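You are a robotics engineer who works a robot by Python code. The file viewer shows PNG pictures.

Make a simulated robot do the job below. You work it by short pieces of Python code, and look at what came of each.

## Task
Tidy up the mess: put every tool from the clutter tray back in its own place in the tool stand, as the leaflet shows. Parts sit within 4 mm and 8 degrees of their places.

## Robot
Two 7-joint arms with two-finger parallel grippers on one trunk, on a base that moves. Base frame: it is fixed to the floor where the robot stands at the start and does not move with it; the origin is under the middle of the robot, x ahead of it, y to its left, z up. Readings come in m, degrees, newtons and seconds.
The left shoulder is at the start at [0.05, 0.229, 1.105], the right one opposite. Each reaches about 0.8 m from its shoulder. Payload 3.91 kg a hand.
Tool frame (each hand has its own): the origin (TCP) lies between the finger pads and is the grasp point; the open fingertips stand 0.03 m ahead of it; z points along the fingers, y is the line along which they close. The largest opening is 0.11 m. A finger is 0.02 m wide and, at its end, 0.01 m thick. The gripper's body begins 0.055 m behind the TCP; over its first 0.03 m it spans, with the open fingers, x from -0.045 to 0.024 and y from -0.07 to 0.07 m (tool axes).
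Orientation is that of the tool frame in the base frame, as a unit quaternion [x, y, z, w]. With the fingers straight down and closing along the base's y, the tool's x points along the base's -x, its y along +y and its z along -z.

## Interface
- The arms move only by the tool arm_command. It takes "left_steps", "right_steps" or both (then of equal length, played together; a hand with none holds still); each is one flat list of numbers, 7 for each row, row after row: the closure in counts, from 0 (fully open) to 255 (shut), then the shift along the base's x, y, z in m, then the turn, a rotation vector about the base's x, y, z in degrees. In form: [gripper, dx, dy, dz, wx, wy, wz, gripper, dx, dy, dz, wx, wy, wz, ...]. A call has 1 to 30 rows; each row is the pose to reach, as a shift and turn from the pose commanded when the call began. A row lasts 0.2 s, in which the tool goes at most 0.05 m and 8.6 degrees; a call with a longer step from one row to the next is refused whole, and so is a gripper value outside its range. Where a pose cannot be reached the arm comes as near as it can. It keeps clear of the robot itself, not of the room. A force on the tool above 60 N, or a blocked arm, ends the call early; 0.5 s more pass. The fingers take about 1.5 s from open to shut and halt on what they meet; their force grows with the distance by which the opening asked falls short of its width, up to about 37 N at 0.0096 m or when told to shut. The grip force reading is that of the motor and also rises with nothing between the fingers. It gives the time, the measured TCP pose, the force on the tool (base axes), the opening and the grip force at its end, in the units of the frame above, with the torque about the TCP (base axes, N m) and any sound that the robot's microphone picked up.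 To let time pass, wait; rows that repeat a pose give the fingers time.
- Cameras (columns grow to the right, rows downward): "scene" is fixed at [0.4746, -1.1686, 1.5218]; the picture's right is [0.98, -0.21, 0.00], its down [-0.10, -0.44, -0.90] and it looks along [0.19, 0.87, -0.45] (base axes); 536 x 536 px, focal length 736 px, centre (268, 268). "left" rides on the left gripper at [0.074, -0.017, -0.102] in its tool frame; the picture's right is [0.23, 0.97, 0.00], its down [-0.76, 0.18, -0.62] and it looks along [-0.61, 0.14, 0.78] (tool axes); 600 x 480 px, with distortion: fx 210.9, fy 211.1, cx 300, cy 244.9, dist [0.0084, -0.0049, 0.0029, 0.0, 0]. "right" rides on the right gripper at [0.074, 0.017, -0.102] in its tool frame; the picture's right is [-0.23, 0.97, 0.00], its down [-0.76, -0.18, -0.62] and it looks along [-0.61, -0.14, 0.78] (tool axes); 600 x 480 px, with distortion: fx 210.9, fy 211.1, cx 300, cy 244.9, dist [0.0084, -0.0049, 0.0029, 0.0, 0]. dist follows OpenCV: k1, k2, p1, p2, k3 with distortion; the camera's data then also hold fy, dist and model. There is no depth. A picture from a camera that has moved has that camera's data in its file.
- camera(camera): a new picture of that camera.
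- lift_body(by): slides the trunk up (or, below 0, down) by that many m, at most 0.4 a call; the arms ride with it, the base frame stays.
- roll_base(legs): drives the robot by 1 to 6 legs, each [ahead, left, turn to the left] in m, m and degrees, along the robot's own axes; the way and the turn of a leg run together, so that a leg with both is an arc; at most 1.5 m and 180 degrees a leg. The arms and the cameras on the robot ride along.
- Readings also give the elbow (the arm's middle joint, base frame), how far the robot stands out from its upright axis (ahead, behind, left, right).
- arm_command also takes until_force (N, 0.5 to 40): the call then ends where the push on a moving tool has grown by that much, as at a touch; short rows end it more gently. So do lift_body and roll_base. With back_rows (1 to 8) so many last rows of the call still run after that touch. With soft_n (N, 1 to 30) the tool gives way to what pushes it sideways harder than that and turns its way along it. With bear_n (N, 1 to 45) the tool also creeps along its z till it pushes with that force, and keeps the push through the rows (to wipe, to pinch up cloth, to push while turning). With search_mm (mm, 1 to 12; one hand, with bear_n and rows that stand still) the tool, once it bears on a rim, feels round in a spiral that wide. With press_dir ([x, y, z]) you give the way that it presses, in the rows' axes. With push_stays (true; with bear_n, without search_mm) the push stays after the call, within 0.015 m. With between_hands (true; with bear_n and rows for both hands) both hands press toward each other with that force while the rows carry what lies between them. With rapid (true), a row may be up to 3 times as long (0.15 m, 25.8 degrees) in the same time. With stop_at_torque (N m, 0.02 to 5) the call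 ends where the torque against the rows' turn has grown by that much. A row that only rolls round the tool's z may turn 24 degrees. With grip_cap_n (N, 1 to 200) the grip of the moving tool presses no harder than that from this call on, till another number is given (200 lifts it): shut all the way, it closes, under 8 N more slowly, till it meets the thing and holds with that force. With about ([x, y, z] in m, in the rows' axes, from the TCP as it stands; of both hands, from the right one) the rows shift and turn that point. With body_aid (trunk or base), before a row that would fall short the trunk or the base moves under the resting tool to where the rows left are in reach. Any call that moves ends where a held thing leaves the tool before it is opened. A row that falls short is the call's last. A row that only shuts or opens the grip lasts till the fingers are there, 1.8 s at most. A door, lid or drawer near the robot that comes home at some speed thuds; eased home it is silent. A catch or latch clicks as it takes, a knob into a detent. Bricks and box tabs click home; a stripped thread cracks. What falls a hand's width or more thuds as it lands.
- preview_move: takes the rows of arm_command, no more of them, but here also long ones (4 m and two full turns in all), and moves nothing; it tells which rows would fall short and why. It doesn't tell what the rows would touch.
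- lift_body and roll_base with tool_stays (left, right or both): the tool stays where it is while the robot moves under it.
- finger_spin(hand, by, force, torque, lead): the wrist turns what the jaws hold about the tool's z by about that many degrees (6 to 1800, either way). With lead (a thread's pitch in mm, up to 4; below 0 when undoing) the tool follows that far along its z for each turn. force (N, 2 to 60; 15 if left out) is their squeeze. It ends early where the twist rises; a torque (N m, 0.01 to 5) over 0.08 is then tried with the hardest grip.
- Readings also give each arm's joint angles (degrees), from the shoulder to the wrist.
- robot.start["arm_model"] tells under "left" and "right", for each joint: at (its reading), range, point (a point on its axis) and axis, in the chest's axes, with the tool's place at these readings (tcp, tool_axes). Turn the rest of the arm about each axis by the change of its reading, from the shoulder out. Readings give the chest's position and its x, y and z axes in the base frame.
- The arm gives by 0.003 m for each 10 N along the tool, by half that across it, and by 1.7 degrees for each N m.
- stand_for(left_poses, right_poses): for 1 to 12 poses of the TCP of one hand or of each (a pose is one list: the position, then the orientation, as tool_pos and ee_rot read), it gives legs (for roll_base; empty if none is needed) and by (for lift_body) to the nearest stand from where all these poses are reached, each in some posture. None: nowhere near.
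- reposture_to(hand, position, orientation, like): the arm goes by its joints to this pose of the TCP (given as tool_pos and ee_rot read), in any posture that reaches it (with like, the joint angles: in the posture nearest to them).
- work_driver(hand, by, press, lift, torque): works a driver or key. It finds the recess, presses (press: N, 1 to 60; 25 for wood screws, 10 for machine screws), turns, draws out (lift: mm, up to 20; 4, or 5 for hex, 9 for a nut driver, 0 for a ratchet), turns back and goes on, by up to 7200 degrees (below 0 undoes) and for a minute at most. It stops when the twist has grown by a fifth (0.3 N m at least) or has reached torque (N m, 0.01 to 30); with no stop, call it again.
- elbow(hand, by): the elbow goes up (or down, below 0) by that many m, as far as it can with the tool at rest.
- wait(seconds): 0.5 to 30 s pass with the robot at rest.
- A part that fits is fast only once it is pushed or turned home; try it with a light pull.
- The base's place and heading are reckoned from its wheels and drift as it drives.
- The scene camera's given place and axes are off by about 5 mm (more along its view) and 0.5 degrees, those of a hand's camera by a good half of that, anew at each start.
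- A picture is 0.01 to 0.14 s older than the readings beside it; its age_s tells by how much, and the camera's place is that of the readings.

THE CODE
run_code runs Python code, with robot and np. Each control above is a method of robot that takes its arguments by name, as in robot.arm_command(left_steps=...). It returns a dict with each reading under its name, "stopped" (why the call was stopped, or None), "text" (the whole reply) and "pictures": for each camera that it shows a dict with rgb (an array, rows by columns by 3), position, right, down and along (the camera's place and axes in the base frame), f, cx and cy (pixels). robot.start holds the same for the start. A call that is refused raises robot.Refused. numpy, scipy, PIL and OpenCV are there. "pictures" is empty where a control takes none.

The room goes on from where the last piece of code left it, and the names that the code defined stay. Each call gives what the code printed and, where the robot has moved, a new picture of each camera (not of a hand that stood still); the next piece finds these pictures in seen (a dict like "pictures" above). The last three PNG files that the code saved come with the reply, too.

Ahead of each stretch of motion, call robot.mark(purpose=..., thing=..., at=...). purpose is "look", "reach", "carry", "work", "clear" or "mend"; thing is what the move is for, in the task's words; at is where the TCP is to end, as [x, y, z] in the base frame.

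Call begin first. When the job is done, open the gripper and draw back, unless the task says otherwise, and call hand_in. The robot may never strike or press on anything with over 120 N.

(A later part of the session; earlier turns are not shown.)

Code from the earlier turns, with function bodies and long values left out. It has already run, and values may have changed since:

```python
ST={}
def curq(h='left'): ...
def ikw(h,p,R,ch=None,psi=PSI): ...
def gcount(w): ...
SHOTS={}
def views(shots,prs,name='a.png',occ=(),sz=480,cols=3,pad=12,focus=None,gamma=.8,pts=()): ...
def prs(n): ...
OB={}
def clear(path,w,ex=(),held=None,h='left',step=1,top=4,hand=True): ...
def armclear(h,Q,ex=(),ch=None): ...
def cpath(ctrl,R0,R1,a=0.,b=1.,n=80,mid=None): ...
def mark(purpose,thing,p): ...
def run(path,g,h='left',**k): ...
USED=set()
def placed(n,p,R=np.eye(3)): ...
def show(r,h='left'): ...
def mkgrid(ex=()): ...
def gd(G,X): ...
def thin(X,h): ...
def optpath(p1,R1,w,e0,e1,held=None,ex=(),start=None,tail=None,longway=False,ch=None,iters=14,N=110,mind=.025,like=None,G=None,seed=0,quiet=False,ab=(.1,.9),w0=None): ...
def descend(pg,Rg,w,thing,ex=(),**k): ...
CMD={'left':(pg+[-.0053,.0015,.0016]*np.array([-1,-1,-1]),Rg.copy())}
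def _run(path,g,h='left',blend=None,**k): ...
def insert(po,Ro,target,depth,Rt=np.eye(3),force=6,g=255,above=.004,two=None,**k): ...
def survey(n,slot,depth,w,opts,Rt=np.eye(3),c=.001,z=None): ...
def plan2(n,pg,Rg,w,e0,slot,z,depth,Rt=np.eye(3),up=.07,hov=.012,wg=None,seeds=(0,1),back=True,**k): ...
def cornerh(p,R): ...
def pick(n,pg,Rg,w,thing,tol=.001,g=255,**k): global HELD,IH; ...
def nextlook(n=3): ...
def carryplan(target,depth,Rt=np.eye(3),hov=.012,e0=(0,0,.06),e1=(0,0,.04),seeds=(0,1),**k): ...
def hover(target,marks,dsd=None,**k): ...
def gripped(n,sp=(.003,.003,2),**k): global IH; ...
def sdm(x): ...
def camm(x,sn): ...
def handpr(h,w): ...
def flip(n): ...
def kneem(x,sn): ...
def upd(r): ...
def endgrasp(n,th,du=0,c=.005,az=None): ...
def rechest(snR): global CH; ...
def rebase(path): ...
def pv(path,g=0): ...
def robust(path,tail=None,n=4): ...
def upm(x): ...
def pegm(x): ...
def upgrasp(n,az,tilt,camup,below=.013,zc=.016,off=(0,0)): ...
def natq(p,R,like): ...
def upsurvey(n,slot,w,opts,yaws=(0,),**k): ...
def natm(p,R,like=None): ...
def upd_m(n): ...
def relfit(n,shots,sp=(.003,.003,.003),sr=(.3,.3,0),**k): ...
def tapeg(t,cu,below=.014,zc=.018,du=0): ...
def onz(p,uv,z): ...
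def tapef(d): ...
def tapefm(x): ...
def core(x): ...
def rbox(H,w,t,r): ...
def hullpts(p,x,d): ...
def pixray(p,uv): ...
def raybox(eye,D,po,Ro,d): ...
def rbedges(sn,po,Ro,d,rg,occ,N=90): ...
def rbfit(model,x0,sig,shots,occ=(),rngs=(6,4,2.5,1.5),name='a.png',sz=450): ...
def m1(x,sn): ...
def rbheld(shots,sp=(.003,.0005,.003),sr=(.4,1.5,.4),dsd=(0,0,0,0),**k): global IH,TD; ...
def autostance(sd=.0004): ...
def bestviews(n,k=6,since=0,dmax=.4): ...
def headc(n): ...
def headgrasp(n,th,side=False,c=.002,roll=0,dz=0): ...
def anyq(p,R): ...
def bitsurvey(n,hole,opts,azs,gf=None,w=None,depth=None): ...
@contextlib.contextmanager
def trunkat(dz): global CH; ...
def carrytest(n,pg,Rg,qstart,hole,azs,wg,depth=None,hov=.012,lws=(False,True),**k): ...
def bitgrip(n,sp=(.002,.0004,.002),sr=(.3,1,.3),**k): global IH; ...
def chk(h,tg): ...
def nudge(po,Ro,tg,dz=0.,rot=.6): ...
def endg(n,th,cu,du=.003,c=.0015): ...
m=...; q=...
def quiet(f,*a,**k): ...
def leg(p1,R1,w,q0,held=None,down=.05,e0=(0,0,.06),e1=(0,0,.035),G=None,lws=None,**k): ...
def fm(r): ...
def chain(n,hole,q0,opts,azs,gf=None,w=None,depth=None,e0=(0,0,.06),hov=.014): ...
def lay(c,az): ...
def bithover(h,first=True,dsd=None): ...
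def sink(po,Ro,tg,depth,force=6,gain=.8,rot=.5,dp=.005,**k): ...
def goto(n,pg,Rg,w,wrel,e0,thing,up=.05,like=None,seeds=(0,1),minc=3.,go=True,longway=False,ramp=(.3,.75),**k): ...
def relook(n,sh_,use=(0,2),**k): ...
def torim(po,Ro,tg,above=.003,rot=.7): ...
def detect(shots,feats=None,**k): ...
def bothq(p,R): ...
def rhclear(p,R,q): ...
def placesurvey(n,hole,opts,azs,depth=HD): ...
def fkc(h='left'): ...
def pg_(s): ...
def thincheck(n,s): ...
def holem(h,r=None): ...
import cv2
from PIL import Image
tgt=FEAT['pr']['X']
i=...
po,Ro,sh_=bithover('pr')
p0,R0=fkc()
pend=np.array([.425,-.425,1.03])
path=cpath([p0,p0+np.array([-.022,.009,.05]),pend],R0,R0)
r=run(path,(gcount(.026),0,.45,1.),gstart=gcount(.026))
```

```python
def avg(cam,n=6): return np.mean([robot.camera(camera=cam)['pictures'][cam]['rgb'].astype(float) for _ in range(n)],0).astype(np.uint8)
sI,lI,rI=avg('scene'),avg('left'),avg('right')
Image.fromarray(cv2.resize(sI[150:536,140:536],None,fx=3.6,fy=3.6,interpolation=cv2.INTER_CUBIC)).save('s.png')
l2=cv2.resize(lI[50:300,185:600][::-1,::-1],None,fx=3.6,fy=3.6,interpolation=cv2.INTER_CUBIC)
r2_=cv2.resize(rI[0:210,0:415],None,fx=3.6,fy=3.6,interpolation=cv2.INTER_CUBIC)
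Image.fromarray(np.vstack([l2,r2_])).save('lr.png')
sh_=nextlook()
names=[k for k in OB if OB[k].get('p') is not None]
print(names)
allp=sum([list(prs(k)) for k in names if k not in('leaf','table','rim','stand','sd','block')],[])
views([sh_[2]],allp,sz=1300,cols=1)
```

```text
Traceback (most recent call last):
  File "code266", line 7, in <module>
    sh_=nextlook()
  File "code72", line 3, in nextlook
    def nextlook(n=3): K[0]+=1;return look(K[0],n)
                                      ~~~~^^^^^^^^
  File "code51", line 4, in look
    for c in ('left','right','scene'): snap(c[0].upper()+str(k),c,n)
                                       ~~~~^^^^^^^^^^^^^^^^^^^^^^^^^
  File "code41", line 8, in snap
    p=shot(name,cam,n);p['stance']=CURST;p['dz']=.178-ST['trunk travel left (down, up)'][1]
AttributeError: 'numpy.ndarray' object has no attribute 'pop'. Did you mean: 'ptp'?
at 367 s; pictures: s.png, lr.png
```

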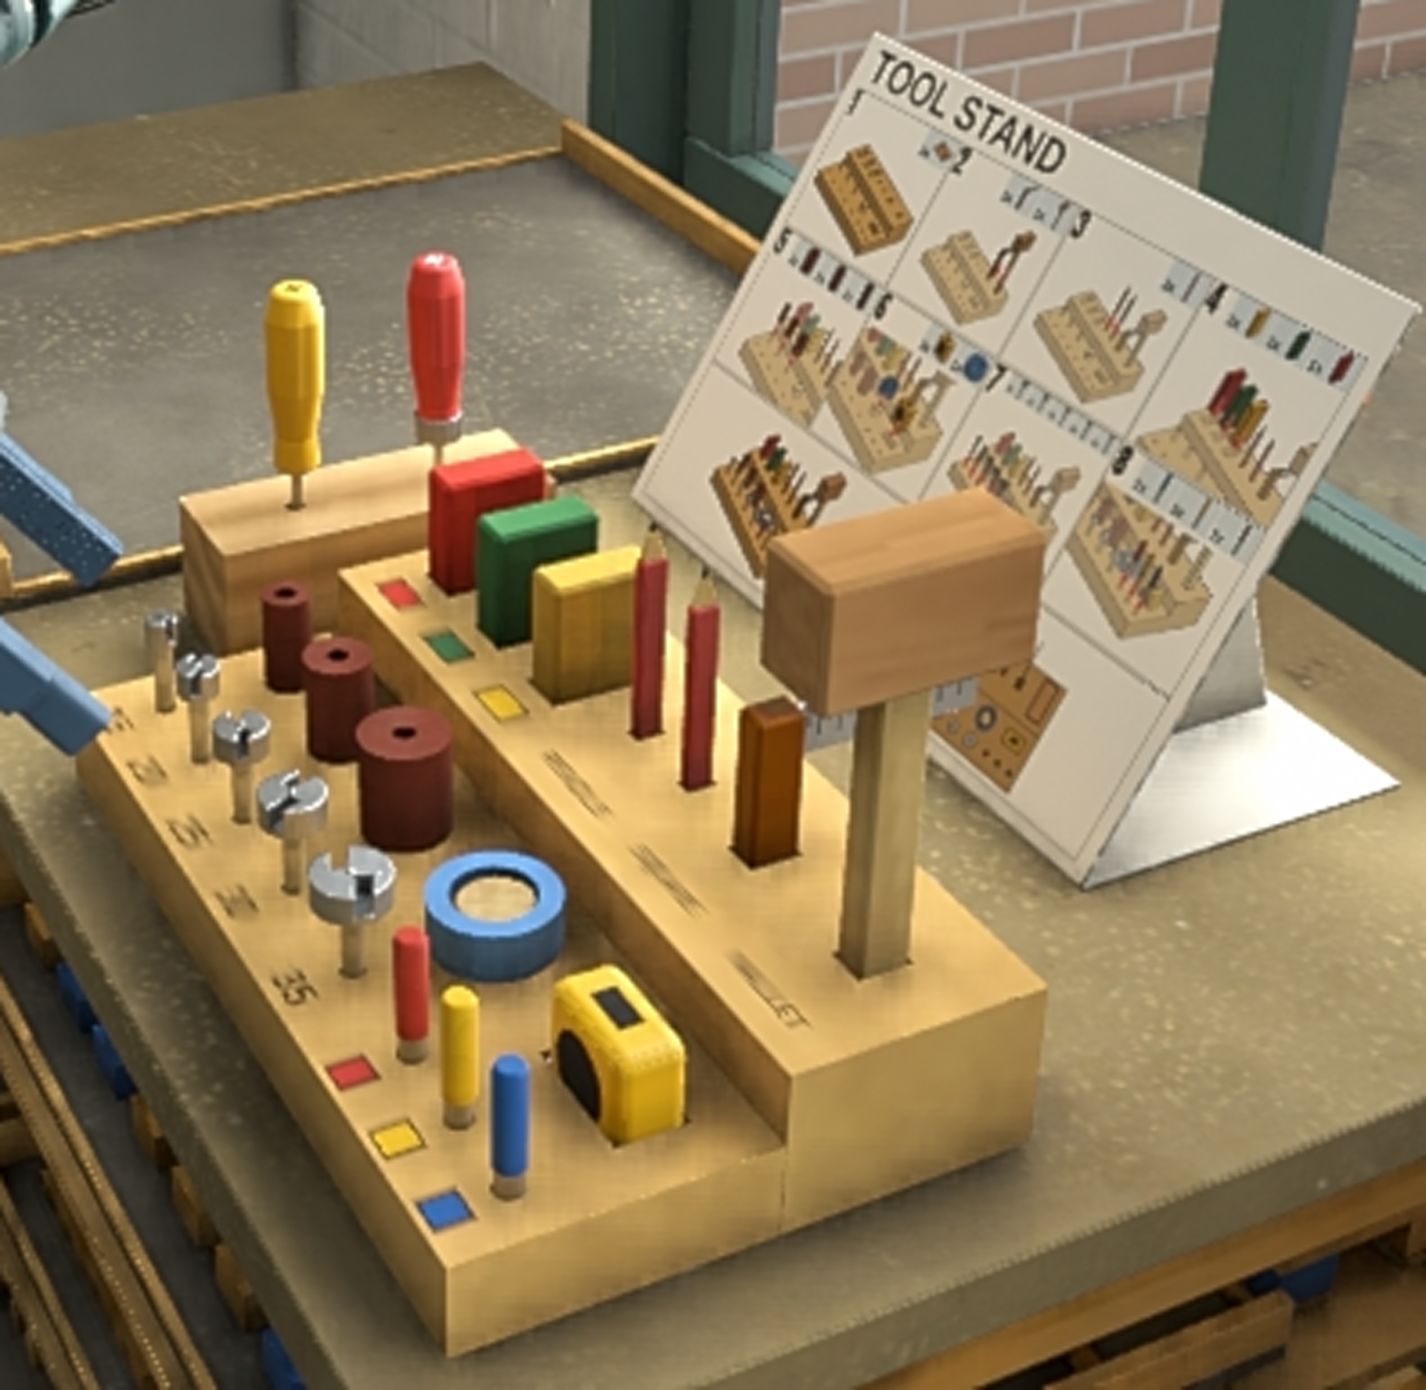

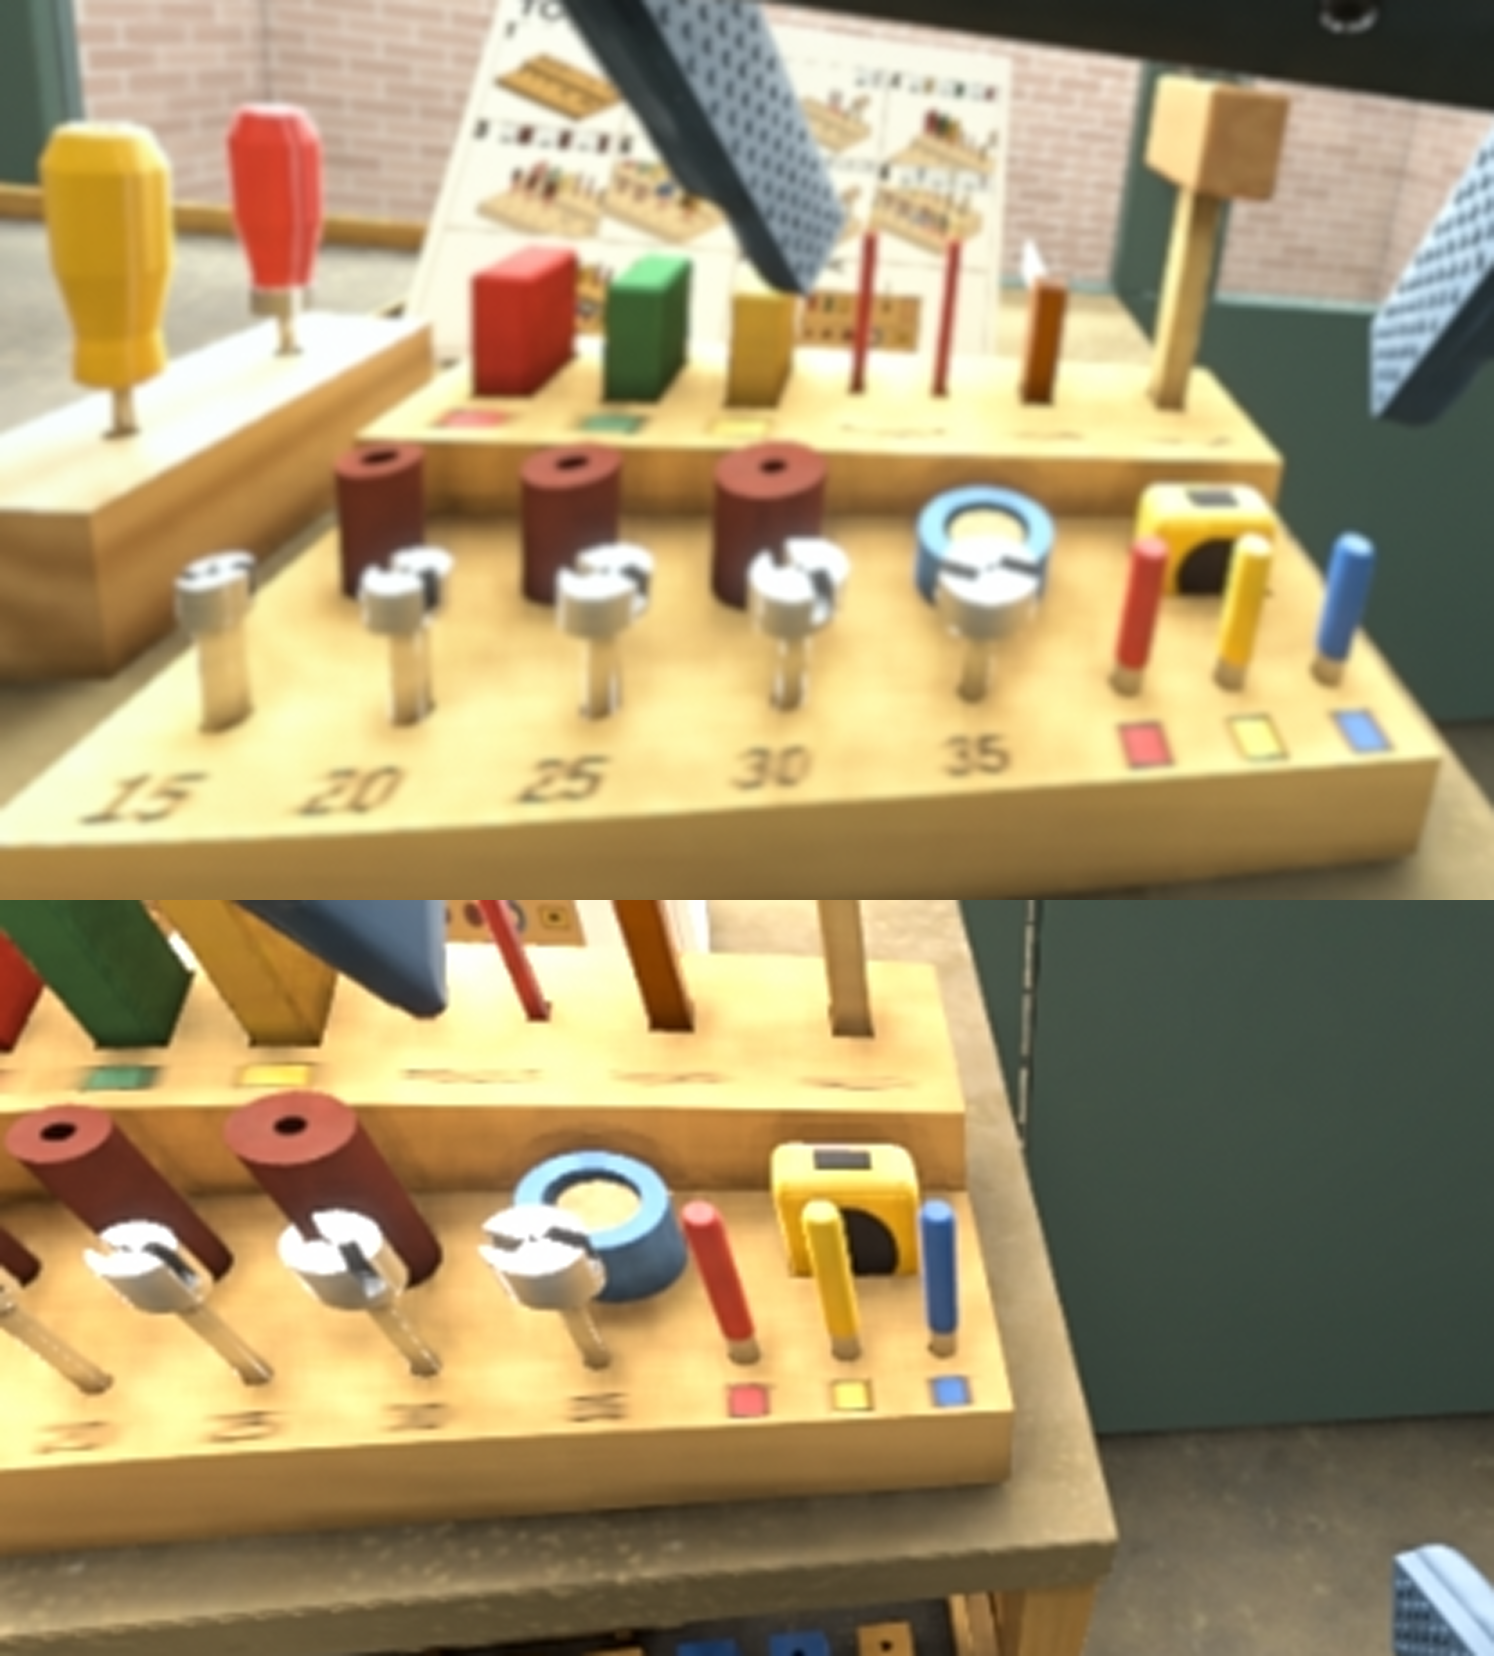

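```python
import copy
sF=copy.copy(SHOTS['S100']);print(sF['rgb'].dtype,sF['rgb'].shape)
sF['rgb']=sI.astype(sF['rgb'].dtype)
for k in ('tp','tq','q'): print(k,type(sF.get(k)))
SHOTS['S200']=sF
names=list(OB);print(names)
allp=[]
for k in names:
    try:
        if k not in('leaf','table','rim','stand','sd','block'): allp+=list(prs(k))
    except Exception as e: print(k,e)
views(['S200'],allp,sz=1400,cols=1)
```

```text
uint8 (536, 536, 3)
tp <class 'NoneType'>
tq <class 'NoneType'>
q <class 'NoneType'>
['square', 'mallet', 'penA', 'penB', 'yellow', 'green', 'red', 'b15', 'b20', 'b25', 'b30', 'b35', 'pred', 'pyellow', 'pblue', 'dmid', 'dbig', 'dsm', 'roll', 'tape']
at 367 s; pictures: a.png
```

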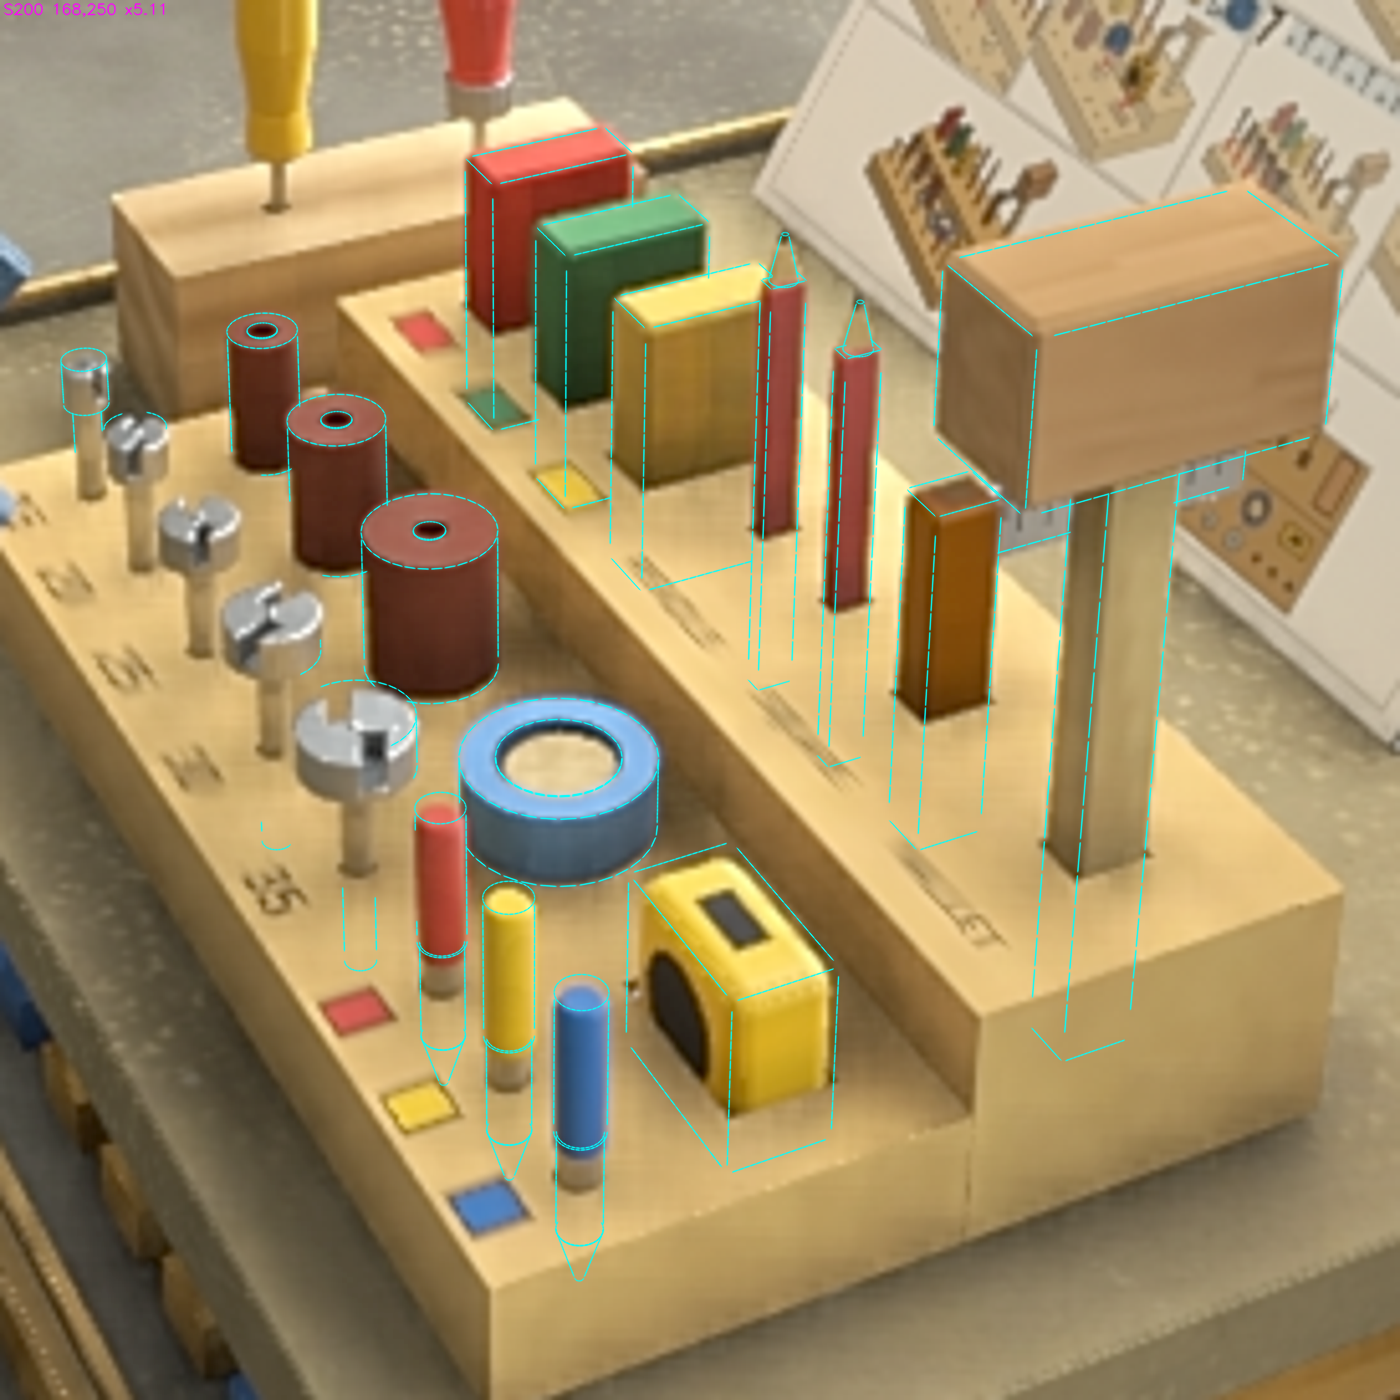

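Request:
hand_in()

```text
Handed in.
```

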